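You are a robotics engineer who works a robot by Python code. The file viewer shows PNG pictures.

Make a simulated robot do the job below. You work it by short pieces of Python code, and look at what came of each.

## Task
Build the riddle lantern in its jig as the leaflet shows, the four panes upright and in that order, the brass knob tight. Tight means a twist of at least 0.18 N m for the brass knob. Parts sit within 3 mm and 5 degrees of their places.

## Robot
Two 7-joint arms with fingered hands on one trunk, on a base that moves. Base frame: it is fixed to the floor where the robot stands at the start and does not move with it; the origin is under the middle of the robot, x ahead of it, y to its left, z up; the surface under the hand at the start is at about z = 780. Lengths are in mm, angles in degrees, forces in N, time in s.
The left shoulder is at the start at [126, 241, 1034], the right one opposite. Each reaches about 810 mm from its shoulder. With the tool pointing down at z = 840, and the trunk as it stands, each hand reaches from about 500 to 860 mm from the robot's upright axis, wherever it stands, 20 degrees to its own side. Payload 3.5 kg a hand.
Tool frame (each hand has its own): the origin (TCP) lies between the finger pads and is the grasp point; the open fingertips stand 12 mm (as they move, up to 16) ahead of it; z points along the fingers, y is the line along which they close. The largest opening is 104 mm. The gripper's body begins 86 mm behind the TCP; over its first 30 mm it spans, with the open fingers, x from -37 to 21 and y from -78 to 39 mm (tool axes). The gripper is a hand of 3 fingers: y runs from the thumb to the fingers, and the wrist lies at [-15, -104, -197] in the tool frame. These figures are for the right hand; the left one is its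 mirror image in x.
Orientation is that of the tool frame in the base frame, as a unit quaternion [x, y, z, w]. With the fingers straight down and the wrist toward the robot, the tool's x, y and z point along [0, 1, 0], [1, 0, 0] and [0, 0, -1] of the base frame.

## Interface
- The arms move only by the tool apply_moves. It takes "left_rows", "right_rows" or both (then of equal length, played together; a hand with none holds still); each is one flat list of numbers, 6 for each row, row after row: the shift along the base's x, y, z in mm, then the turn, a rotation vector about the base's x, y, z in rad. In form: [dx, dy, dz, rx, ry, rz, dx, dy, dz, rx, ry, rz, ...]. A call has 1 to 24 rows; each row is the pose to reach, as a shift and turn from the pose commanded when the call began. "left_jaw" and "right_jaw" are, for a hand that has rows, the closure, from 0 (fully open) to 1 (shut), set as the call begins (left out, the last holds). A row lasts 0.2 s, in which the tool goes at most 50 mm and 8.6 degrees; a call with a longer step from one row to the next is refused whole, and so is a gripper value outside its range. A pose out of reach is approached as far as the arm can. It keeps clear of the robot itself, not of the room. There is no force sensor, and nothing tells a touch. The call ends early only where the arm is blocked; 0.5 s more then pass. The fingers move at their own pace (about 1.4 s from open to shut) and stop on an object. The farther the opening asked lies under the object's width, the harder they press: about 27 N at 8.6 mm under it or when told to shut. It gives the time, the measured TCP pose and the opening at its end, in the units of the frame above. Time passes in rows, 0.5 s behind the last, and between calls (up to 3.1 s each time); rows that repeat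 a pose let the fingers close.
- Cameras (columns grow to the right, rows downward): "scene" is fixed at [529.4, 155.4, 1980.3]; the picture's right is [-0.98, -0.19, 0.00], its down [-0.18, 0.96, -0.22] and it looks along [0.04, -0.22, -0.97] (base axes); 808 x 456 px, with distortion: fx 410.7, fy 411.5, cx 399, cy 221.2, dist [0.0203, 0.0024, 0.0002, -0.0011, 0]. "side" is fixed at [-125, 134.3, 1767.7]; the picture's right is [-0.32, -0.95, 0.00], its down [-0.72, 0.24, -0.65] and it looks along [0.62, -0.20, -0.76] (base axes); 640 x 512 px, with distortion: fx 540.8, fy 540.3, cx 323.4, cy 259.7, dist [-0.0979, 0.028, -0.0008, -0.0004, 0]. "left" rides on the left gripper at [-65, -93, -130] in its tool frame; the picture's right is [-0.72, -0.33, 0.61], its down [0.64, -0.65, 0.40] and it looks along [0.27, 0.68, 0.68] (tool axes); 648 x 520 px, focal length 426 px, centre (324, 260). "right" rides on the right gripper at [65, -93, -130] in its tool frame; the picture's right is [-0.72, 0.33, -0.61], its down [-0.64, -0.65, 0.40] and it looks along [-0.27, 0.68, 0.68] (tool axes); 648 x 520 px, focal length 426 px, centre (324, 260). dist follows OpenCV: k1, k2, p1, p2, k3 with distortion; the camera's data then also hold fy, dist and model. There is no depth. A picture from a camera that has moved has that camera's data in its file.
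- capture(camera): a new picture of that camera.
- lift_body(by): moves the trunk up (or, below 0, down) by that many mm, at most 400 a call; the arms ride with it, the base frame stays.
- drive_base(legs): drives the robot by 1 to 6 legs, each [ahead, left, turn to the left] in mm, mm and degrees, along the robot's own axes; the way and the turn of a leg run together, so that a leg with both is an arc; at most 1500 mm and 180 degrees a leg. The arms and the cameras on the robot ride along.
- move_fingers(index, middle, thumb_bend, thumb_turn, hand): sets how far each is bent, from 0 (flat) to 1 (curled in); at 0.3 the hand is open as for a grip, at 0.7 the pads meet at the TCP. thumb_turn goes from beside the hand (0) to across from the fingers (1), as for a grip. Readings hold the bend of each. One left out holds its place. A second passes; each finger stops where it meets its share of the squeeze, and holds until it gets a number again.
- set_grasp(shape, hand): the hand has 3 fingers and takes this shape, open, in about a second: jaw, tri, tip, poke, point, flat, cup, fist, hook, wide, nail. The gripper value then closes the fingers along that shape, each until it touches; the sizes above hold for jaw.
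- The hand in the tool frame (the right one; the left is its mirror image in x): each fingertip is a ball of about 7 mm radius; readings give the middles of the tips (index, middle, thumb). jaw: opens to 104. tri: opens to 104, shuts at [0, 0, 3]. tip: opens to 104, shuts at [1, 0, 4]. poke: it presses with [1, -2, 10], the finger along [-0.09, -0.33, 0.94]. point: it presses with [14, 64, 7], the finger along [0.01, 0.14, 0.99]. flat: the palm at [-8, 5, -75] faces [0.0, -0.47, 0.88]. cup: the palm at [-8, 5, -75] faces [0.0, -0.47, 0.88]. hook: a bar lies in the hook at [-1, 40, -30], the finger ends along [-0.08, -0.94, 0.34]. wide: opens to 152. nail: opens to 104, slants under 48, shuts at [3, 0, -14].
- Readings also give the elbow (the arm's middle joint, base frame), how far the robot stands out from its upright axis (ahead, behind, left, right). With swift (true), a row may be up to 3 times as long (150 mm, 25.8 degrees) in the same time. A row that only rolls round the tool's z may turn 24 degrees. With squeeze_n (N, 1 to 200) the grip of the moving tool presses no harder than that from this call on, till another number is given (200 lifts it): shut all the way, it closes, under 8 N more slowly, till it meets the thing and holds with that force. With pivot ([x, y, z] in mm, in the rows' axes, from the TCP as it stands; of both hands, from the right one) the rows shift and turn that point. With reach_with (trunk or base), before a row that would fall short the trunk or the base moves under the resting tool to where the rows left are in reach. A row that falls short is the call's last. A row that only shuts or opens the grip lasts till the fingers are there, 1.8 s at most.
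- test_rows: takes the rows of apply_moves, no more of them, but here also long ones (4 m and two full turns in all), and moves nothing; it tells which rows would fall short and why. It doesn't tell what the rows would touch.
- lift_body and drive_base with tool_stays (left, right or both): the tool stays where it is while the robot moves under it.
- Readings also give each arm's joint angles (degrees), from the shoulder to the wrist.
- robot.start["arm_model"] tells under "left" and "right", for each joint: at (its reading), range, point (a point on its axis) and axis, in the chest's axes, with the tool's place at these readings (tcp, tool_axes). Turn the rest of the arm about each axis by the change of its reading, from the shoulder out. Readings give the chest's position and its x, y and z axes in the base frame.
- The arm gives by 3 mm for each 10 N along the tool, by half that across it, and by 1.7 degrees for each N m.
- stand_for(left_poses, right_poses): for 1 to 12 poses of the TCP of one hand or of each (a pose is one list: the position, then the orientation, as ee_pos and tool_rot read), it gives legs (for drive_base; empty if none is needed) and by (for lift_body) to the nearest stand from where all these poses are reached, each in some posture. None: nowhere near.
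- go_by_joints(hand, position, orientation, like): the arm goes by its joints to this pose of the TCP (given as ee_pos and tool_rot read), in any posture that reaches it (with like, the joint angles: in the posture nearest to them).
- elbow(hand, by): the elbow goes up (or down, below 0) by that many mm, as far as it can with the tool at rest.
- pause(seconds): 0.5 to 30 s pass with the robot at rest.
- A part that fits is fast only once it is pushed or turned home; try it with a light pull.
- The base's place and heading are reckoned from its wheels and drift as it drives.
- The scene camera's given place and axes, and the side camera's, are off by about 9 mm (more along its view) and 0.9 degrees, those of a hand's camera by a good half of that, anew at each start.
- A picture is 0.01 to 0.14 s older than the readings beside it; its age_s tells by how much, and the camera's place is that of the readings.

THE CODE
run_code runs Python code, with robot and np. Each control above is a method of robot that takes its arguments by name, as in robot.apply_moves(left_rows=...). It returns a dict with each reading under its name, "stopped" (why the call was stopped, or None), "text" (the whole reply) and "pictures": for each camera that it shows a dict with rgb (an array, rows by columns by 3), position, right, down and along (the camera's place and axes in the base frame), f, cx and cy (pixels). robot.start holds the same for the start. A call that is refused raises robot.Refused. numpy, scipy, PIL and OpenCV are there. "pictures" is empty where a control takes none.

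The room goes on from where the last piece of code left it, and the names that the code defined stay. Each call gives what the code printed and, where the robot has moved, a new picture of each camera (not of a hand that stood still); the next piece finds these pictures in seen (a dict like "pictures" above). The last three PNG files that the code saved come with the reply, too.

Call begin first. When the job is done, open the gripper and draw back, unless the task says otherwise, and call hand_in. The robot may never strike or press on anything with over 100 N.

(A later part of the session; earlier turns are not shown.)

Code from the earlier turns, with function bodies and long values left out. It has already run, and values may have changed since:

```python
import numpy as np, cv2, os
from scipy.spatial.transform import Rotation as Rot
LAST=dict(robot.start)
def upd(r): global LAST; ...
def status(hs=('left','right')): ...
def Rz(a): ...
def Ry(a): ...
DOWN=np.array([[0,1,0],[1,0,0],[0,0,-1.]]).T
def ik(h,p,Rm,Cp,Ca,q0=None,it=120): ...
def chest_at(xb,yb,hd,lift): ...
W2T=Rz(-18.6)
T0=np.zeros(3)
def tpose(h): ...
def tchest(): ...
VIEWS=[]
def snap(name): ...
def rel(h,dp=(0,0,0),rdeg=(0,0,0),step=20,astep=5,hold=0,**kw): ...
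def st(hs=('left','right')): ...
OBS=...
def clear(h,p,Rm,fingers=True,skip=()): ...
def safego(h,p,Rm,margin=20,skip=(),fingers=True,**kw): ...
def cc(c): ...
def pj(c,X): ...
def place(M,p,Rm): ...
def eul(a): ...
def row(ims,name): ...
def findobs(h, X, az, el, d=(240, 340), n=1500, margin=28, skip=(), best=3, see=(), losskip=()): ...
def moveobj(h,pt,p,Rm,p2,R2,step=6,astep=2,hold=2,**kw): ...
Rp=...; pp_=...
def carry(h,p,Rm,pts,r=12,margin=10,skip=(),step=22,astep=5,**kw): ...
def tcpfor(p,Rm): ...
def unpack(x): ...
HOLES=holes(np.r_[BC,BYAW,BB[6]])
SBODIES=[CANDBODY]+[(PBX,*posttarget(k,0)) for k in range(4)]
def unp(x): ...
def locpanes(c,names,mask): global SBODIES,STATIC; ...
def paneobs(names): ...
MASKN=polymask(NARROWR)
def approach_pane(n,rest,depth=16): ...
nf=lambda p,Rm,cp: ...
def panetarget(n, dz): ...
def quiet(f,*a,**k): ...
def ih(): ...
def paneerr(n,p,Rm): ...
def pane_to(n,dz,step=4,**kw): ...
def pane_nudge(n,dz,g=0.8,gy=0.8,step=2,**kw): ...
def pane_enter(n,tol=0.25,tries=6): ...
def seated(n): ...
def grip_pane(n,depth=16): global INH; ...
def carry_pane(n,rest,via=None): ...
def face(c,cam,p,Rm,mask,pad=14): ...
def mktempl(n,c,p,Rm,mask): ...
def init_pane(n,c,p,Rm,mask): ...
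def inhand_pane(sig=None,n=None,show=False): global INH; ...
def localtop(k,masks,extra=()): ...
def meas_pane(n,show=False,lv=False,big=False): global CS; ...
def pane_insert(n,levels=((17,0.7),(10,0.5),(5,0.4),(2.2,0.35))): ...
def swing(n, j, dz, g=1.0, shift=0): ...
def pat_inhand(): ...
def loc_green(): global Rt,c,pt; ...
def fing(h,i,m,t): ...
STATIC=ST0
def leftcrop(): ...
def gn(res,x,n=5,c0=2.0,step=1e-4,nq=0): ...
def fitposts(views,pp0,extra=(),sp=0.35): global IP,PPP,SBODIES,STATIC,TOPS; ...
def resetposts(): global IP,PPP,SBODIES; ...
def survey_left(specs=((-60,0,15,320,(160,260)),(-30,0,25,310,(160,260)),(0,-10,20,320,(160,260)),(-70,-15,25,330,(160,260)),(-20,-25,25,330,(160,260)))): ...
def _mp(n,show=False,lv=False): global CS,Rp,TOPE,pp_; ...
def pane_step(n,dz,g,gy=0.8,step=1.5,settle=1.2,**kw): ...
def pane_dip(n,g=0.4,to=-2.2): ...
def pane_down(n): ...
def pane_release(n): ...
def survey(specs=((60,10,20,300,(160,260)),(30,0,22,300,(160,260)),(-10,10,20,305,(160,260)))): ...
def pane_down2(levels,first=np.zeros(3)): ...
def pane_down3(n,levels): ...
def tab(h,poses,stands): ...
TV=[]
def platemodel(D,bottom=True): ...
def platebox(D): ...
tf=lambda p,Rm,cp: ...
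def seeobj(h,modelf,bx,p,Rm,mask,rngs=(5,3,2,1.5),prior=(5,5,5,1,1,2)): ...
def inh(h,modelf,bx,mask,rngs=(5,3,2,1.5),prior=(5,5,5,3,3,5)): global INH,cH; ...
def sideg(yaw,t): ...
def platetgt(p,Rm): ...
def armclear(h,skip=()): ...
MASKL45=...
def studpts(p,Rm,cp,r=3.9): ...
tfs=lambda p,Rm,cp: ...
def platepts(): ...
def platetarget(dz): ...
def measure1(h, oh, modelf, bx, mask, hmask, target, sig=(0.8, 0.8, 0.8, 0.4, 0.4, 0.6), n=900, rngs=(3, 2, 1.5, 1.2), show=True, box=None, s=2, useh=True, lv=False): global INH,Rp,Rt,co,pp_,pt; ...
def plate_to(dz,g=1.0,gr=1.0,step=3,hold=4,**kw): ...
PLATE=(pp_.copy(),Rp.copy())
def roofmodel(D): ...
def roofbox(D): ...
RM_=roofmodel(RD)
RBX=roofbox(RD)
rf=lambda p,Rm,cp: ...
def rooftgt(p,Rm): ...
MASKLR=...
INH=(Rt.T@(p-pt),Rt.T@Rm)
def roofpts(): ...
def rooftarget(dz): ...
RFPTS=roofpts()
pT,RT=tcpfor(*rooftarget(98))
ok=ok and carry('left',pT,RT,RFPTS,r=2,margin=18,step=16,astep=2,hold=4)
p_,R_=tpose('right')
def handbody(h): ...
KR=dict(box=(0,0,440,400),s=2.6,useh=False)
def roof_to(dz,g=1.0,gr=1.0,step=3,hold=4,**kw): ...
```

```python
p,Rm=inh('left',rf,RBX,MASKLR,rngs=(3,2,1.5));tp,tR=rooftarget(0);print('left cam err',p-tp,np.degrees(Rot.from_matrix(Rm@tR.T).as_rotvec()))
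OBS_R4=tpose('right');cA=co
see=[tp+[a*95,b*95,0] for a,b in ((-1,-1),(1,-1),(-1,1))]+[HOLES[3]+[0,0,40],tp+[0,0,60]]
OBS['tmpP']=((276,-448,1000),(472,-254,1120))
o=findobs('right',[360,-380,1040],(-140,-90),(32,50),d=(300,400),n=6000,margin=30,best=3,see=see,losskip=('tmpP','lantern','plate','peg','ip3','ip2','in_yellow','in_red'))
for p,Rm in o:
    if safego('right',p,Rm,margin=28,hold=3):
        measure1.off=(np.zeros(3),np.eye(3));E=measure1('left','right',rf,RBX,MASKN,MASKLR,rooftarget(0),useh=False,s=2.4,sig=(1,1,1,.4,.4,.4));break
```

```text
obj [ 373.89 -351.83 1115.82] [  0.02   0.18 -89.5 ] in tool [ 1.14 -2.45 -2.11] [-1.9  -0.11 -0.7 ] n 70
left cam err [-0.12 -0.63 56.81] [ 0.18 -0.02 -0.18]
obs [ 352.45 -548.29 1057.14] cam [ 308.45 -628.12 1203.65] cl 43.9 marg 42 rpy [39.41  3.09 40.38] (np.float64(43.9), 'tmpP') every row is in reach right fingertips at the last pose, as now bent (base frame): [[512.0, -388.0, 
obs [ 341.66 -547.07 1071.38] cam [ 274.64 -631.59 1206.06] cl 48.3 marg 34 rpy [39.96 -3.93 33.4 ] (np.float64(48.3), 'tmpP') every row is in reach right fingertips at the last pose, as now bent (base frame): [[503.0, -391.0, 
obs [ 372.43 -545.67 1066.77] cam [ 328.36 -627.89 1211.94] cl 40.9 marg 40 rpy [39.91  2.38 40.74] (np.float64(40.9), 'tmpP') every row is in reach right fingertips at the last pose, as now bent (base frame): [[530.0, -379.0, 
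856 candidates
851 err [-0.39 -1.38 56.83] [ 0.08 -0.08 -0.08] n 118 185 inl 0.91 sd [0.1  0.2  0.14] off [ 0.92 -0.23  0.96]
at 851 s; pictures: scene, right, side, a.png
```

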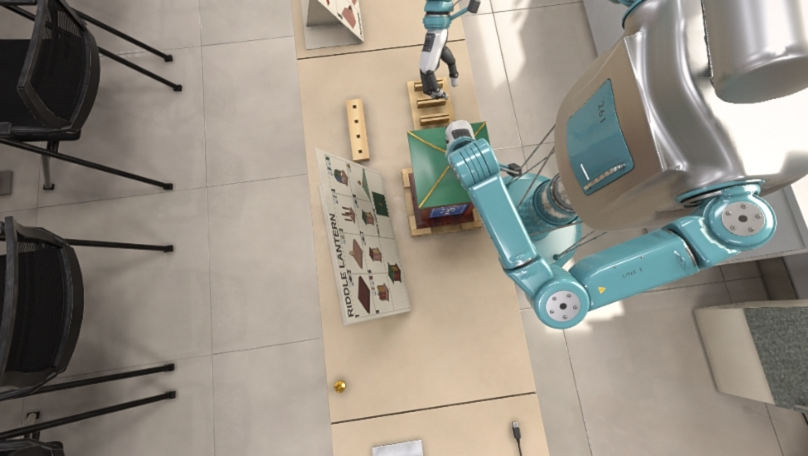

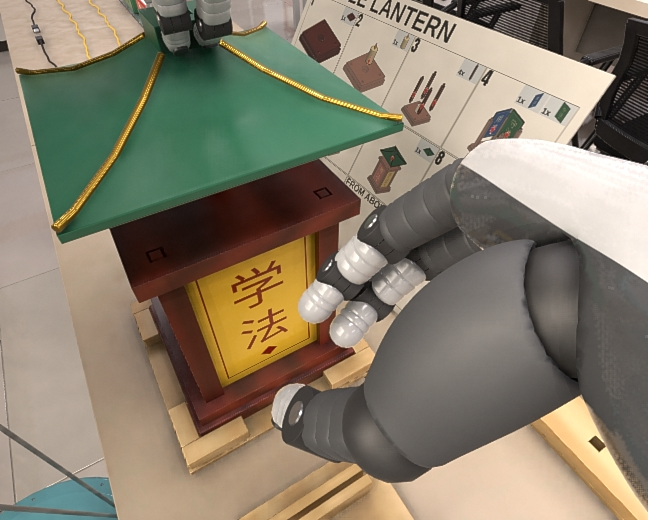

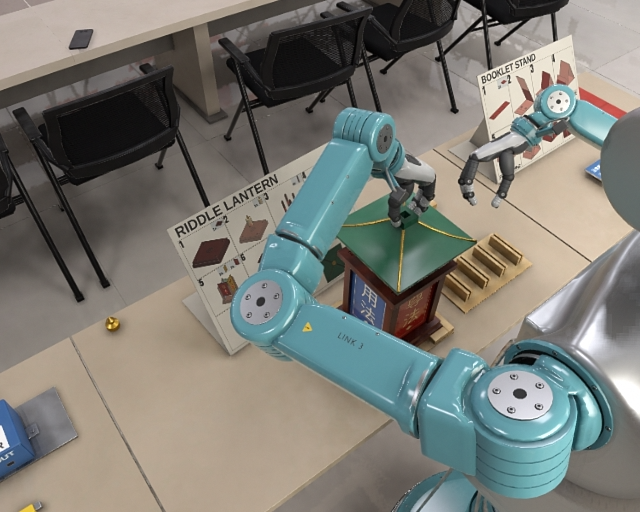

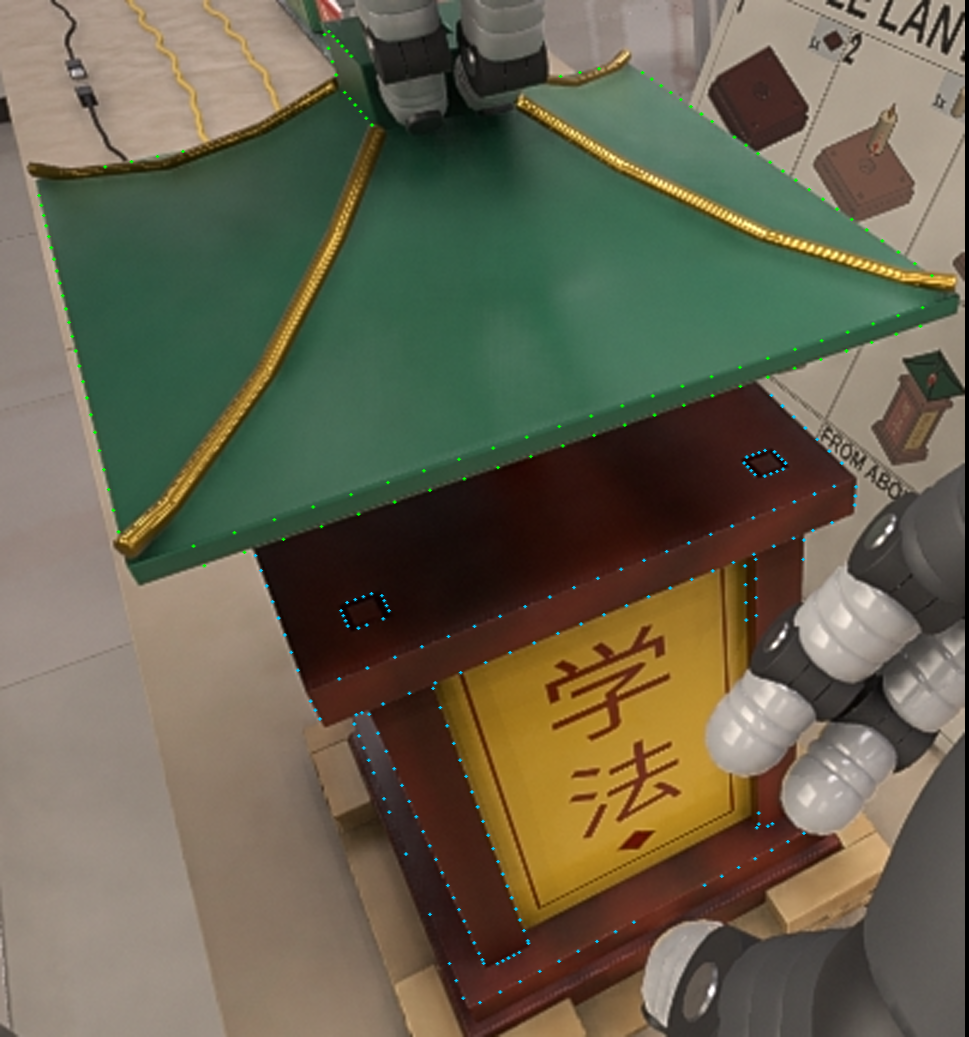

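```python
KR=dict(box=(0,0,440,440),s=2.2,useh=False,sig=(.7,.7,.8,.3,.3,.3))
E=roof_to(54.5,g=0.7,gr=0,step=1,**KR);E=roof_to(46,g=0.5,gr=0,step=1.2,hold=3,**KR);p,Rm=inh('left',rf,RBX,MASKLR,rngs=(5,3,2,1.5))
```

```text
852 err [-0.07 -0.24 54.5 ] [ 0.12 -0.09 -0.05] n 119 187 inl 0.92 sd [0.1  0.2  0.15] off [ 0.95 -1.53  0.23]
855 err [-0.1  -0.16 46.13] [ 0.08 -0.09 -0.05] n 119 181 inl 0.92 sd [0.1  0.2  0.16] off [ 0.98 -0.3  -0.64]
obj [ 374.25 -351.12 1105.43] [  0.08  -0.26 -89.39] in tool [ 1.17 -2.45 -2.05] [-1.86 -0.09 -0.76] n 69
at 855 s; pictures: scene, left, side, a.png
```

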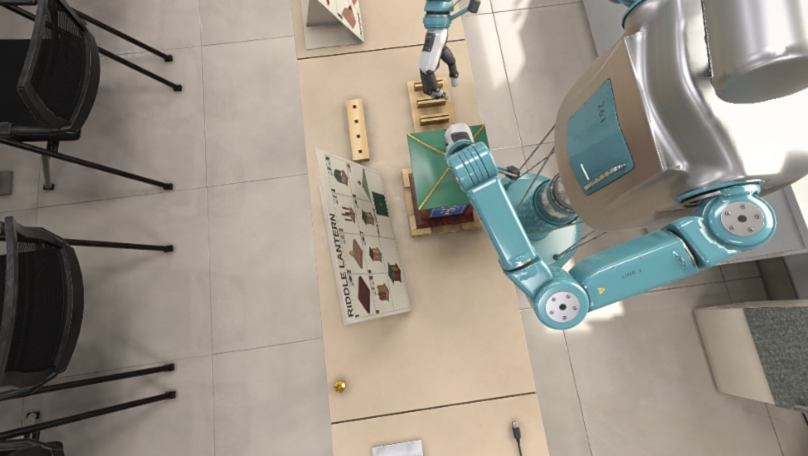

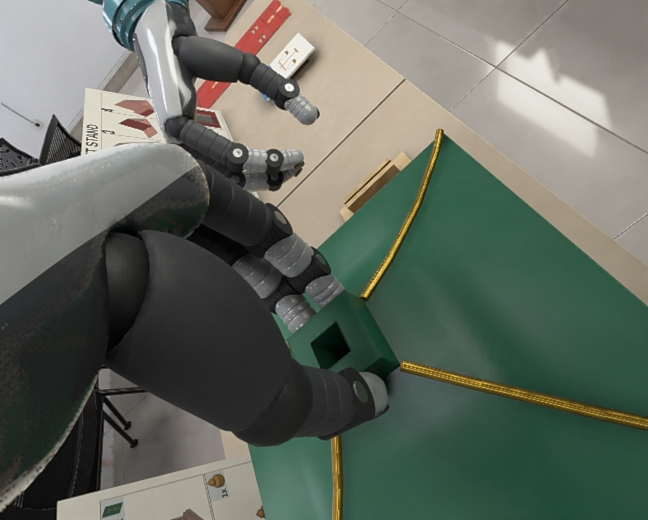

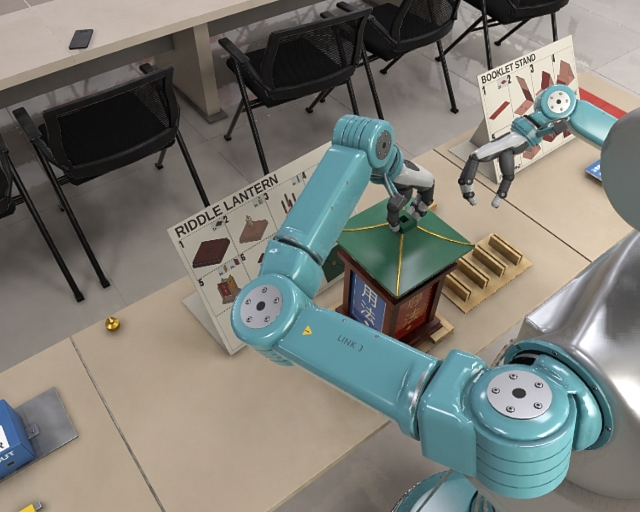

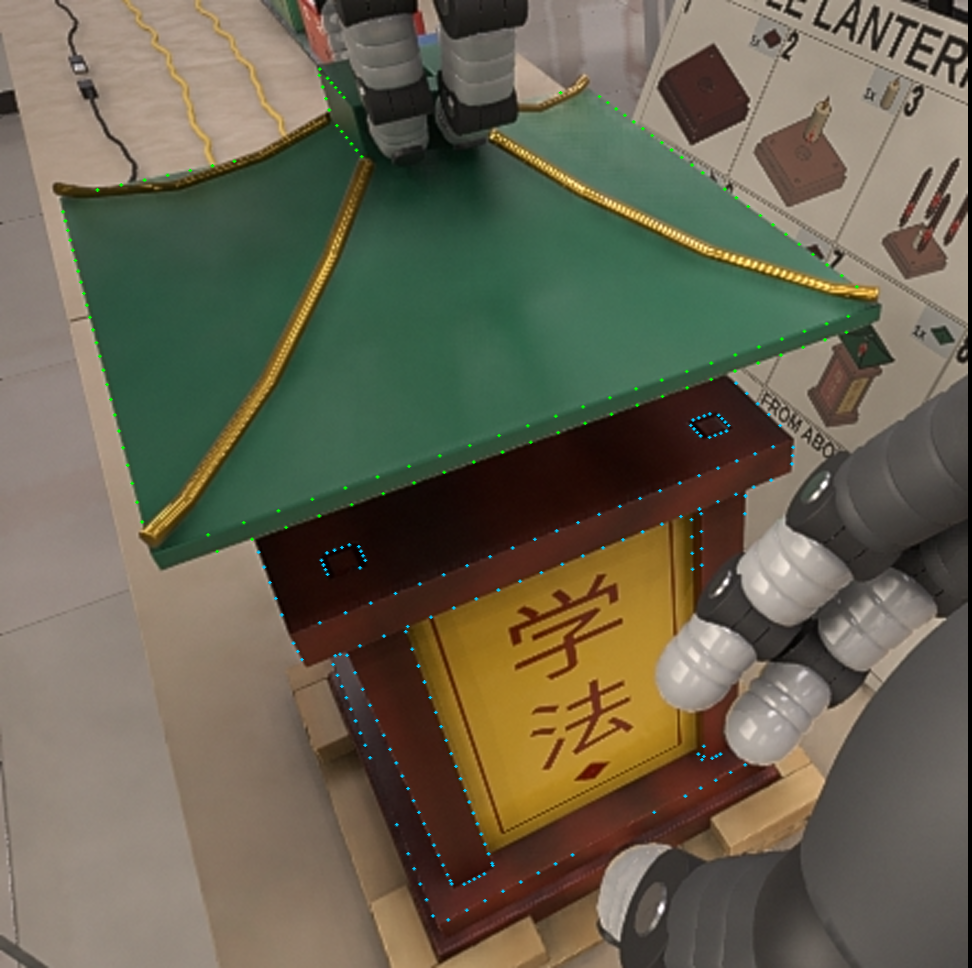

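```python
i0=INH[0].copy()
for dz in (38,30,22,15,9,4):
    E=roof_to(dz,g=0.4,gr=0,step=1.6,hold=2,**KR);off=measure1.off;I=INH;quiet(inh,'left',rf,RBX,MASKLR,rngs=(5,3,2,1.5));print('   in hand',INH[0]-i0,Rot.from_matrix(INH[1]@DOWN).as_euler('xyz',degrees=True));d=INH[0]-i0;INH=I
    if abs(E[2]-dz)>1.5 or np.abs(E[3:]).max()>1 or abs(d[2])>1.5: print('does not follow');break
```

```text
856 err [-0.37 -0.17 37.67] [ 0.05 -0.08  0.02] n 124 177 inl 0.91 sd [0.1  0.2  0.17] off [ 0.14 -0.04 -0.35]
   in hand [-0.02  0.03  0.  ] [-1.88 -0.07 -0.79]
858 err [ 0.07 -0.09 30.24] [ 0.09 -0.1   0.02] n 126 151 inl 0.93 sd [0.11 0.22 0.21] off [ 0.52  0.49 -0.28]
   in hand [-0.02  0.02 -0.01] [-1.85 -0.1  -0.78]
860 err [-0.1   0.25 22.3 ] [ 0.09 -0.1   0.  ] n 124 144 inl 0.92 sd [0.12 0.24 0.23] off [ 0.47 -1.33 -0.22]
   in hand [ 0.01 -0.01  0.01] [-1.79 -0.11 -0.78]
861 err [-0.2   0.38 14.92] [ 0.06 -0.11  0.06] n 126 118 inl 0.96 sd [0.12 0.24 0.24] off [ 0.03 -0.66 -0.6 ]
   in hand [-0.02  0.02  0.01] [-2.01 -0.08 -0.91]
862 err [-0.32  0.48  8.71] [ 0.05 -0.08  0.07] n 111 115 inl 0.94 sd [0.14 0.26 0.27] off [ 1.3  -0.49 -0.11]
   in hand [0.05 0.01 0.15] [-1.81 -0.18 -0.85]
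864 err [-0.51 -0.17  3.8 ] [-0.04 -0.06  0.07] n 114 102 inl 0.94 sd [0.14 0.26 0.28] off [-0.37 -0.23 -0.11]
   in hand [-0.02 -0.07 -0.07] [-1.88 -0.09 -0.9 ]
at 864 s; pictures: scene, left, side, a.png
```

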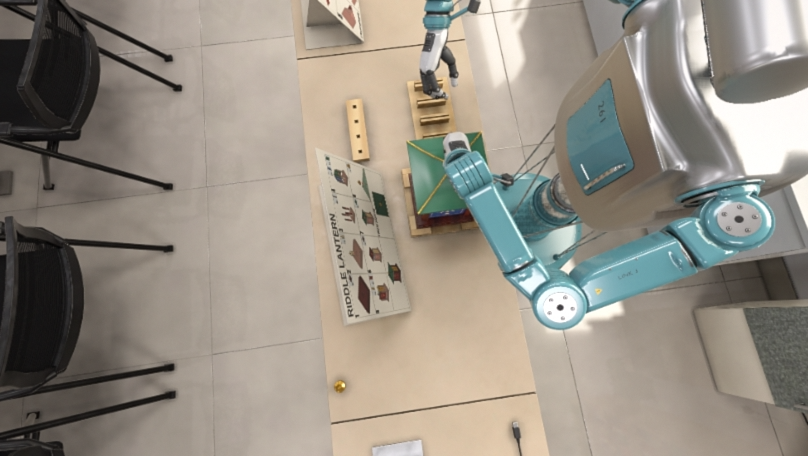

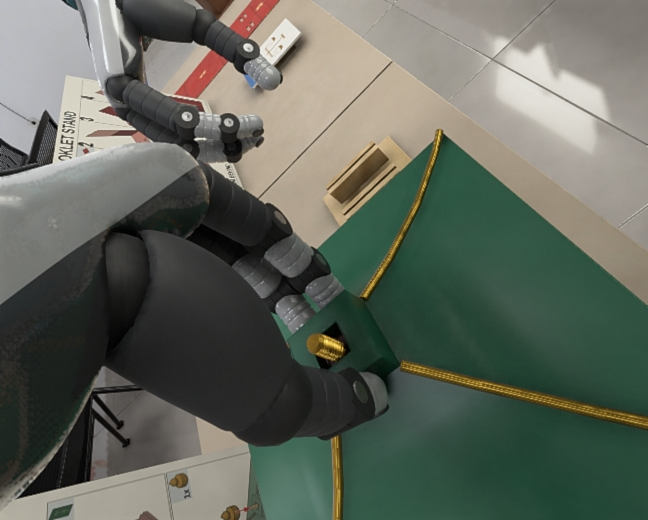

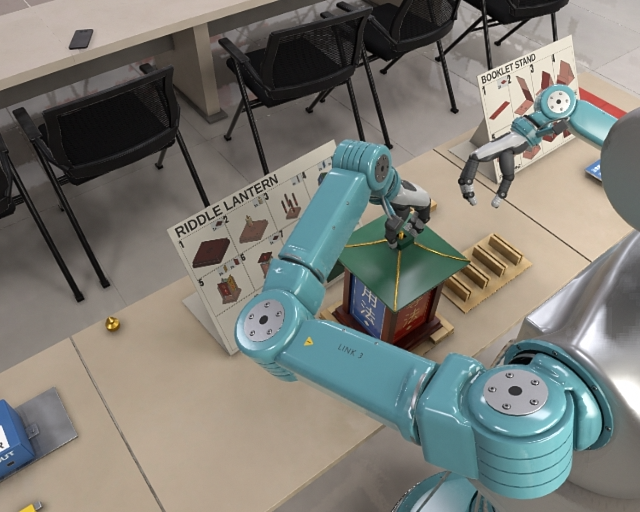

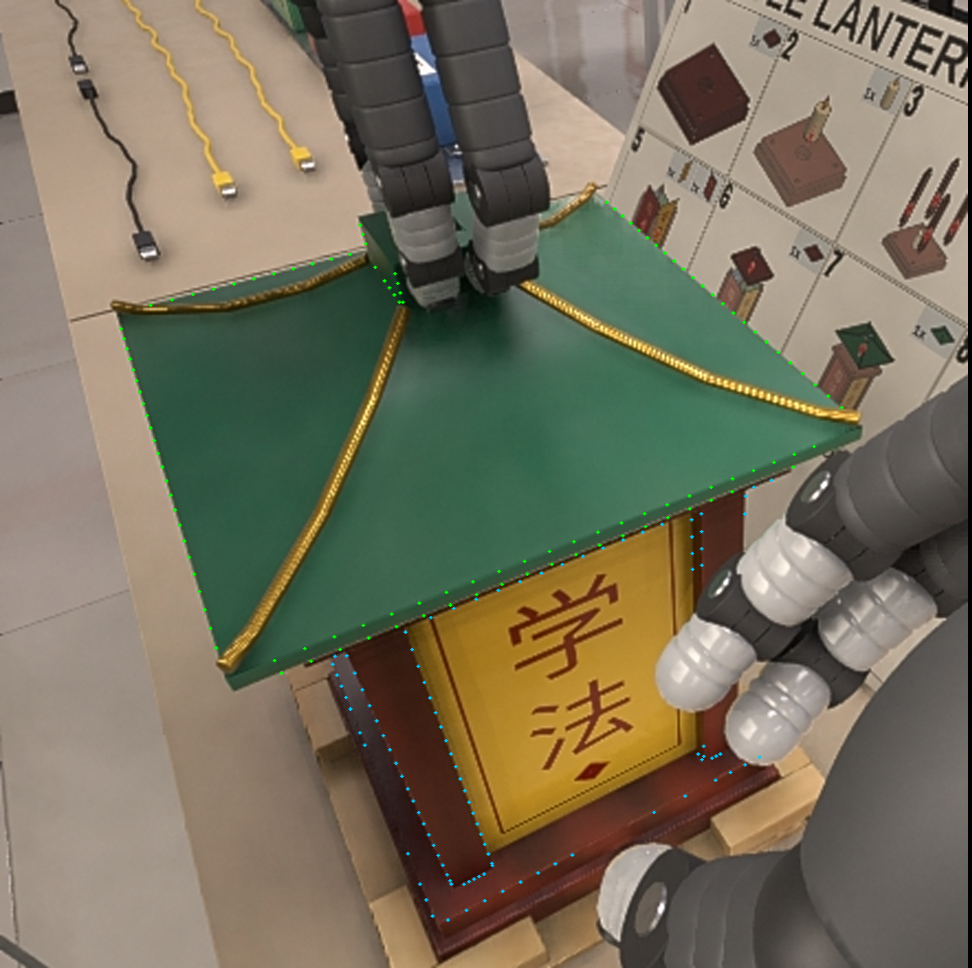

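```python
E=roof_to(-0.7,g=0.4,gr=0,step=1,hold=2,**KR)
fing('left',0.5,0.5,0.5);rel('left',(0,0,20),step=6);rel('left',(0,0,35),step=12,hold=2)
pt_,Rt_=tpose('left');INH=(Rt_.T@(pp_-pt_),Rt_.T@Rp);measure1.off=(np.zeros(3),np.eye(3))
E=measure1('left','right',rf,RBX,MASKN,MASKLR,rooftarget(0),**KR);ROOF=(pp_.copy(),Rp.copy())
c=snap('left');row([cv2.resize(c['rgb'][300:460,310:470],None,fx=5,fy=5,interpolation=cv2.INTER_CUBIC)],'b.png')
```

```text
865 err [-0.22  0.18  0.13] [0.13 0.02 0.13] n 114 86 inl 0.92 sd [0.16 0.28 0.42] off [-0.18  0.79 -0.09]
(0.5, 0.5, 0.5) gap 52.6 [[-5.9, 33.1, 3.8], [10.9, 33.5, 3.9], [2.7, -34.1, 3.0]] [0.5, 0.5, 0.49, 1.0]
868 err [-0.25  0.02  0.32] [0.14 0.   0.15] n 181 82 inl 0.89 sd [0.15 0.28 0.45] off [-0.02 -0.17  0.19]
at 868 s; pictures: scene, left, side, a.png, b.png
```

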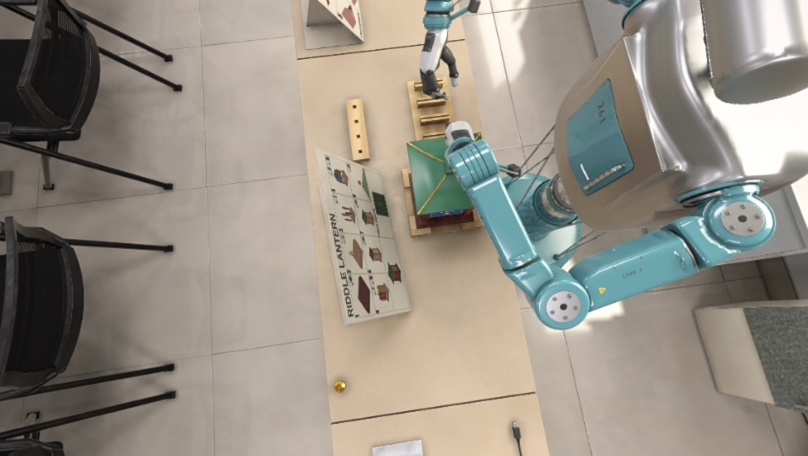

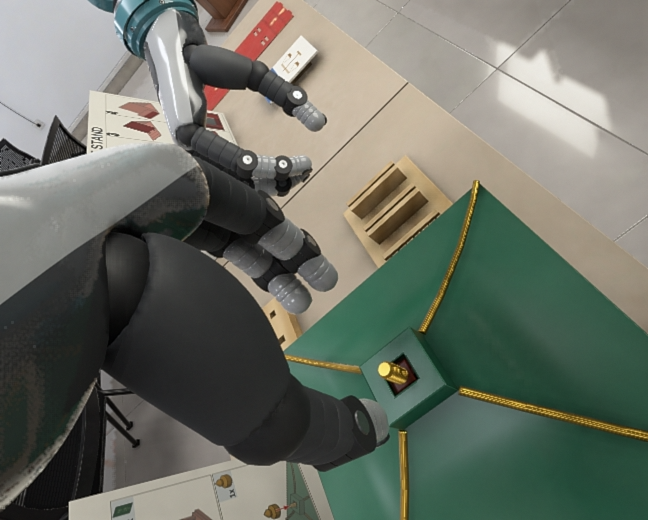

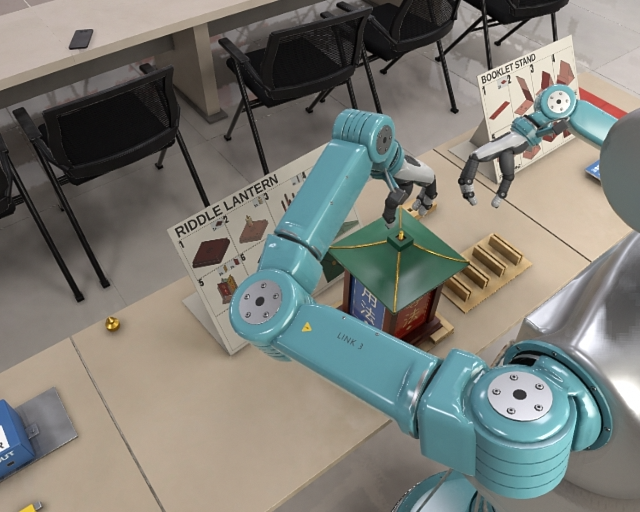

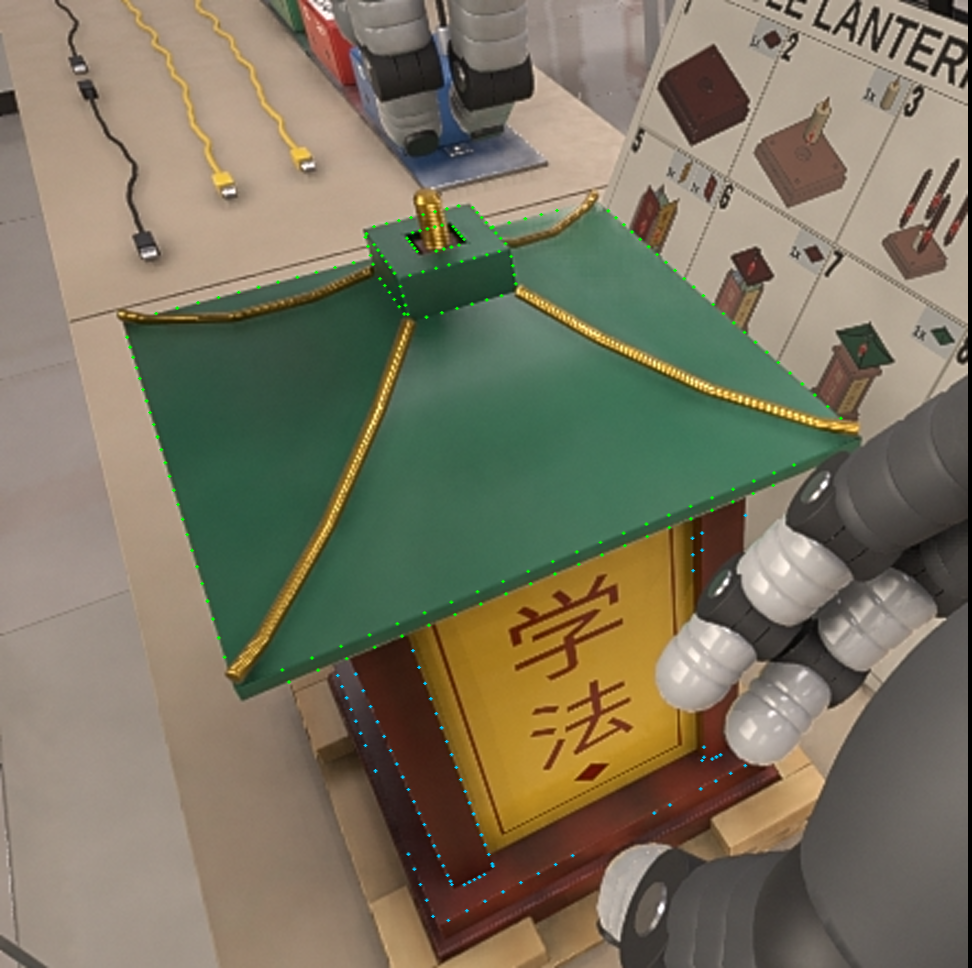

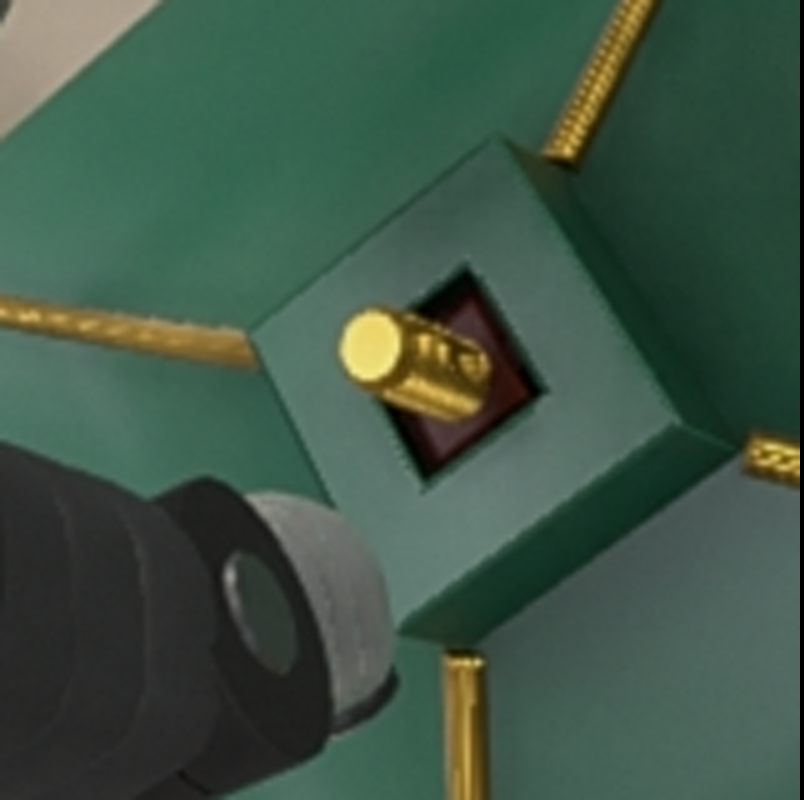

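```python
STATIC['roof']=place(RM_,*ROOF);SBODIES.append((RBX,*ROOF));OBS.pop('tmpP');OBS['roofin']=((277,-448,1005),(471,-254,1022));OBS['roofin2']=((330,-395,1005),(418,-307,1040));OBS['cap']=((356,-369,1005),(392,-333,1059.5));OBS['peg']=((369,-356,1005),(379,-346,1074))
K0=np.array([721.2,130.7,797.]);KV=[]
for c in VIEWS:
    if c['name']=='left' and c['id']>=TV[0]['id']:
        cam=cc(c);u,v=pj(cam,K0[None])[0];d=(K0-cam['position'])@cam['along']
        if 60<d<300 and 330<u<600 and 60<v<470 and not MASKL45[int(v),int(u)-25]:
            if all(np.linalg.norm(cam['position']-cc(k)['position'])>20 for k in KV): KV.append(c);print(c['id'],cam['position'],round(d),round(u),round(v))
ims=[]
for c in KV:
    u,v=pj(cc(c),K0[None])[0].astype(int);ims.append(cv2.resize(c['rgb'][v-50:v+50,u-45:u+45],None,fx=4,fy=4,interpolation=cv2.INTER_CUBIC))
row(ims[:5],'a.png')
def W(p,Rm): return [float(x) for x in list(W2T.T@(np.array(p)-T0))+list(Rot.from_matrix(W2T.T@Rm).as_quat())]
print(robot.stand_for(left_poses=[W([721,131,793],Rz(20)@DOWN),W([721,131,900],Rz(20)@DOWN)])['text'])
```

```text
556 [ 547.44  -15.35 1010.67] 270 462 466
557 [547.69 -15.23 978.37] 252 493 438
559 [548.33 -13.97 948.97] 234 523 412
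legs: [[75.0, 150.0, 0.0], [0.0, 0.0, -15.0]]
by: -200.0
at 868 s; pictures: scene, side, a.png
```

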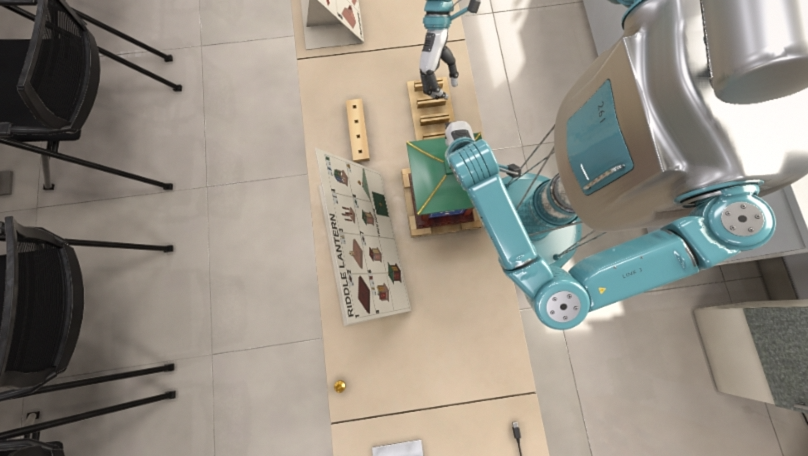

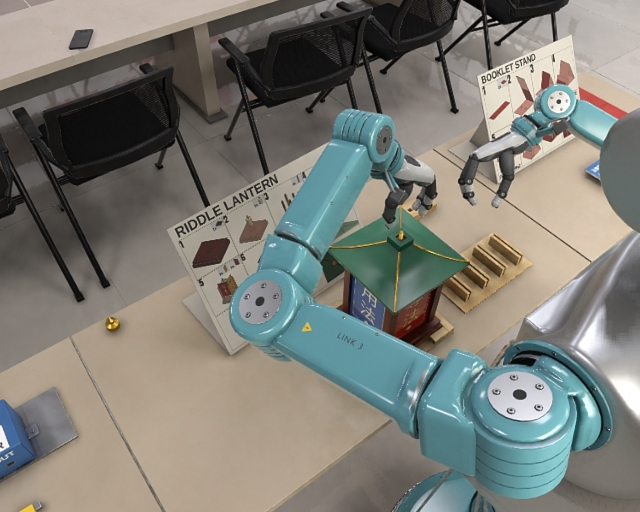

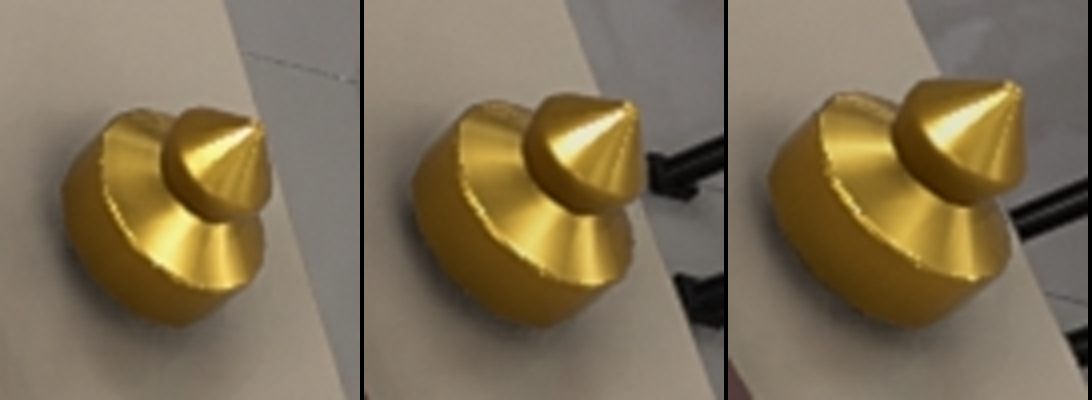

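```python
poses=[('y%d'%y,[721,131,793],Rz(y)@DOWN) for y in (-10,10,30)]+[('up',[721,131,900],Rz(10)@DOWN)]
tab('left',poses,[(-66,v,hd,l) for v,hd in ((-342,-20),(-190,-15),(-190,-25),(-100,-15)) for l in (0,60)])
def yawrange(h,P,stand,q0,y0):
    Cp_,Ca_=chest_at(*stand);out=[]
    for s in (-1,1):
        q=np.array(q0,float);last=None
        for y in np.arange(y0,y0+s*260,s*10):
            q,e,m,pts=ik(h,P,Rz(y)@DOWN,Cp_,Ca_,q,it=50)
            if e>1.5 or m<5: break
            last=y
        out.append(last)
    return out
for st_ in ((-66,-342,0,250),(-66,-342,0,180),(-66,-342,0,350),(-66,-342,-15,250),(-66,-420,0,250),(-66,-500,0,250)):
    print(st_,yawrange('left',[374,-351,1068],st_,LAST['left_joint angles'],-90))
```

```text
(-66, -342, -20, 0) y-10:m9/q4=11 y10:m41/q4=43 y30:m48/q4=50 up:m40/q4=42
(-66, -342, -20, 60) y-10:X37 y10:m10/q4=12 y30:m30/q4=32 up:m30/q4=32
(-66, -190, -15, 0) y-10:m59/q4=62 y10:m53/q4=69 y30:m41/q4=69 up:m40/q4=68
(-66, -190, -15, 60) y-10:m46/q4=48 y10:m54/q4=56 y30:m51/q4=55 up:m49/q4=61
(-66, -190, -25, 0) y-10:m64/q4=70 y10:m57/q4=77 y30:m44/q4=78 up:m40/q4=76
(-66, -190, -25, 60) y-10:m57/q4=59 y10:m65/q4=67 y30:m52/q4=67 up:m50/q4=71
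(-66, -100, -15, 0) y-10:m56/q4=71 y10:m46/q4=74 y30:m35/q4=71 up:m35/q4=73
(-66, -100, -15, 60) y-10:m55/q4=57 y10:m55/q4=61 y30:m44/q4=58 up:m44/q4=66
(-66, -342, 0, 250) [np.int64(-180), np.int64(90)]
(-66, -342, 0, 180) [np.int64(-170), np.int64(90)]
(-66, -342, 0, 350) [np.int64(-170), np.int64(90)]
(-66, -342, -15, 250) [np.int64(-240), np.int64(70)]
(-66, -420, 0, 250) [np.int64(-190), np.int64(90)]
(-66, -500, 0, 250) [np.int64(-220), np.int64(90)]
at 868 s; pictures: none, as the robot has not moved
```

```python
OBS['signs']=((500,240,750),(820,900,1120))
rel('left',(0,0,45),step=15)
ok=safego('left',[410,-150,1180],Rz(-60)@Ry(-8)@DOWN) and safego('left',[420,-12,1190],Rz(-10)@Ry(-12)@DOWN)
ok=ok and safego('right',[414,-680,1200],Rz(55)@Ry(-10)@DOWN,fingers=False)
print(ok);st()
if ok:
    r=upd(robot.drive_base(legs=[[0,150,0],[0,0,-15]]));status();st();print(tchest()[0],armclear('left'),armclear('right'))
```

```text
True
left T [ 420.08  -12.12 1191.3 ] rpy [  0.38 -12.08  -9.83] gap 52.4 q [65.2, 74.8, -42.4, 120.9, 67.0, -69.2, 33.6] elb [  73.92  181.4  1265.1 ]
right T [ 412.11 -679.44 1201.  ] rpy [ 0.24 -9.7  54.99] gap 26.9 q [55.9, 60.8, -18.5, 95.2, 98.6, -87.3, -29.2] elb [ 123.71 -843.52 1218.9 ]
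left [462.3, 156.4, 1191.5] [0.739, 0.666, 0.074, 0.076] gap 52.4 q [65.2, 74.7, -42.4, 121.0, 66.9, -69.3, 33.7] elb [104.7, 328.0, 1261.1]
right [499.1, -508.3, 1199.5] [0.269, 0.959, 0.083, 0.021] gap 26.9 q [55.8, 60.8, -18.5, 95.2, 98.6, -87.1, -29.1] elb [218.5, -691.0, 1218.5]
base [1.3, -203.8, 4.1] chest [26.6, -203.7, 1290.9] [0.995, 0.0721, -0.0687] out [548.0, 240.0, 598.0, 569.0] travel [-386.0, 368.0] t 877.6
left T [ 488.04    0.78 1191.5 ] rpy [  0.48 -12.16 -24.6 ] gap 52.4 q [65.2, 74.7, -42.4, 121.0, 66.9, -69.3, 33.7] elb [ 203.85  277.47 1261.1 ]
right T [ 310.9  -640.94 1199.5 ] rpy [ 0.25 -9.82 40.04] gap 26.9 q [55.8, 60.8, -18.5, 95.2, 98.6, -87.1, -29.1] elb [ -13.31 -724.6  1218.5 ]
[ -39.76 -201.54 1290.9 ] (245, 'signs') (369, 'roofin')
at 878 s; pictures: scene, right, left, side
```

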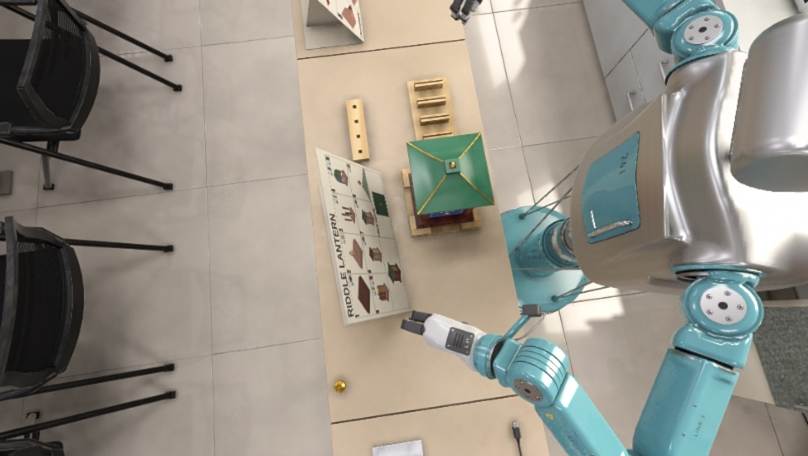

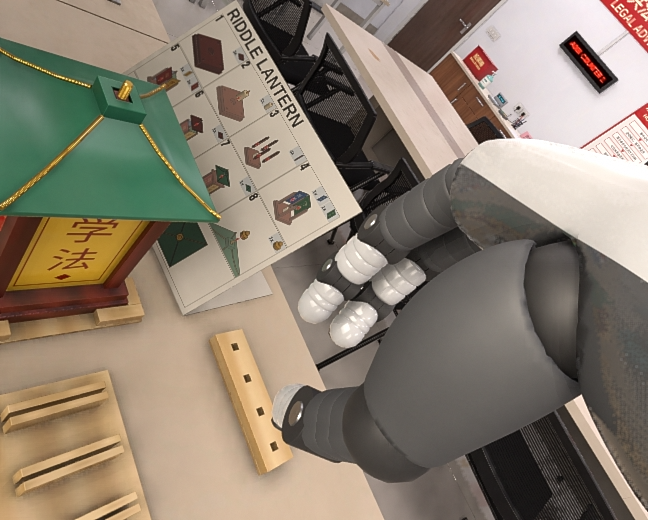

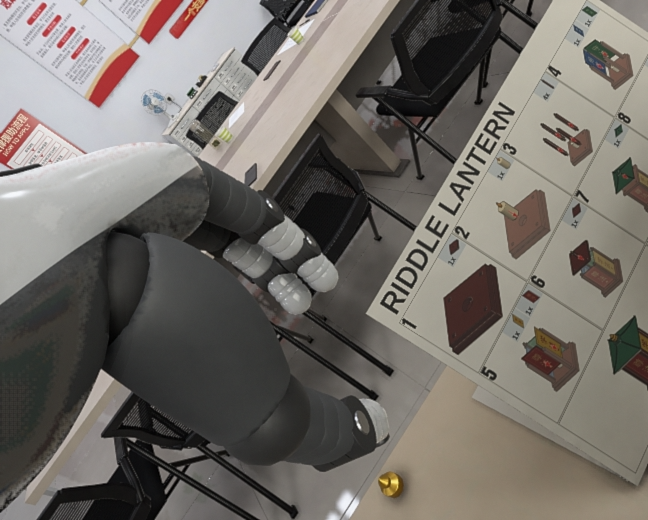

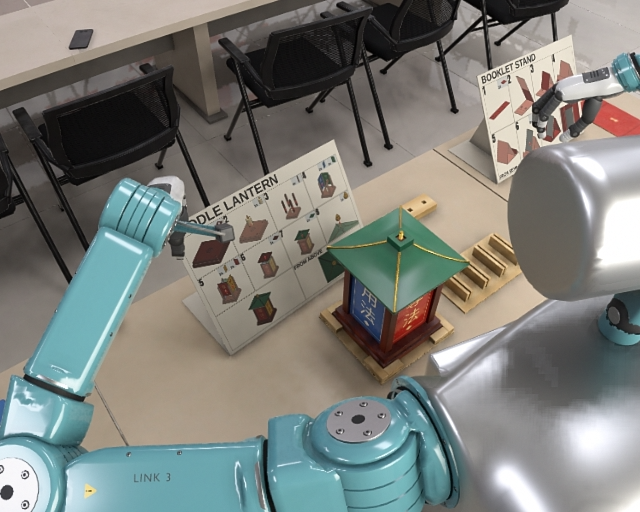

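```python
ok=safego('left',[540,110,1190],Rz(0)@Ry(-10)@DOWN)
upd(robot.lift_body(by=-190));st();print(tchest()[0],armclear('left'),armclear('right'))
KV=[];X=np.array([721,131,797.])
for az,el,d in (((150,185),(18,28),(190,240)),((195,225),(25,40),(190,240)),((150,210),(50,70),(200,240))):
    o=quiet(findobs,'left',X,az,el,d=d,n=3000,margin=28,best=3,see=[X+[0,0,30],X-[0,0,20]],losskip=('knob',))
    for p,Rm in o:
        if quiet(safego,'left',p,Rm,margin=25,hold=3): KV.append(snap('left'));print(az,el,'ok',p,armclear('left'));break
    else: print(az,el,'none',len(o))
ims=[];KB=[]
for c in KV:
    u,v=pj(cc(c),K0[None])[0].astype(int);KB.append((u-55,v-55));ims.append(cv2.resize(c['rgb'][v-55:v+55,u-55:u+55],None,fx=5,fy=5,interpolation=cv2.INTER_CUBIC))
row(ims,'a.png');print(KB)
```

```text
residual left [-0.63 -2.22  1.2 ] [ 0.13 -0.16  0.07]
left T [ 540.76  111.97 1000.2 ] rpy [ -0.   -10.03   0.03] gap 52.4 q [51.0, 90.5, -22.4, 120.1, 64.7, -69.8, 47.5] elb [ 193.7   299.35 1111.2 ]
right T [ 311.03 -640.88 1011.1 ] rpy [ 0.12 -9.74 39.94] gap 26.9 q [48.7, 66.6, -2.5, 107.8, 102.8, -86.8, -24.5] elb [  -5.84 -742.2  1018.8 ]
[  13.07 -214.79 1103.3 ] (109, 'signs') (254, 'table')
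(150, 185) (18, 28) ok [713.14 157.07 867.16] (30, 'signs')
(195, 225) (25, 40) ok [713.32 154.88 876.17] (69, 'signs')
(150, 210) (50, 70) ok [731.3  160.23 888.99] (60, 'signs')
[(np.int64(432), np.int64(204)), (np.int64(467), np.int64(198)), (np.int64(474), np.int64(203))]
at 888 s; pictures: scene, right, left, side, a.png
```

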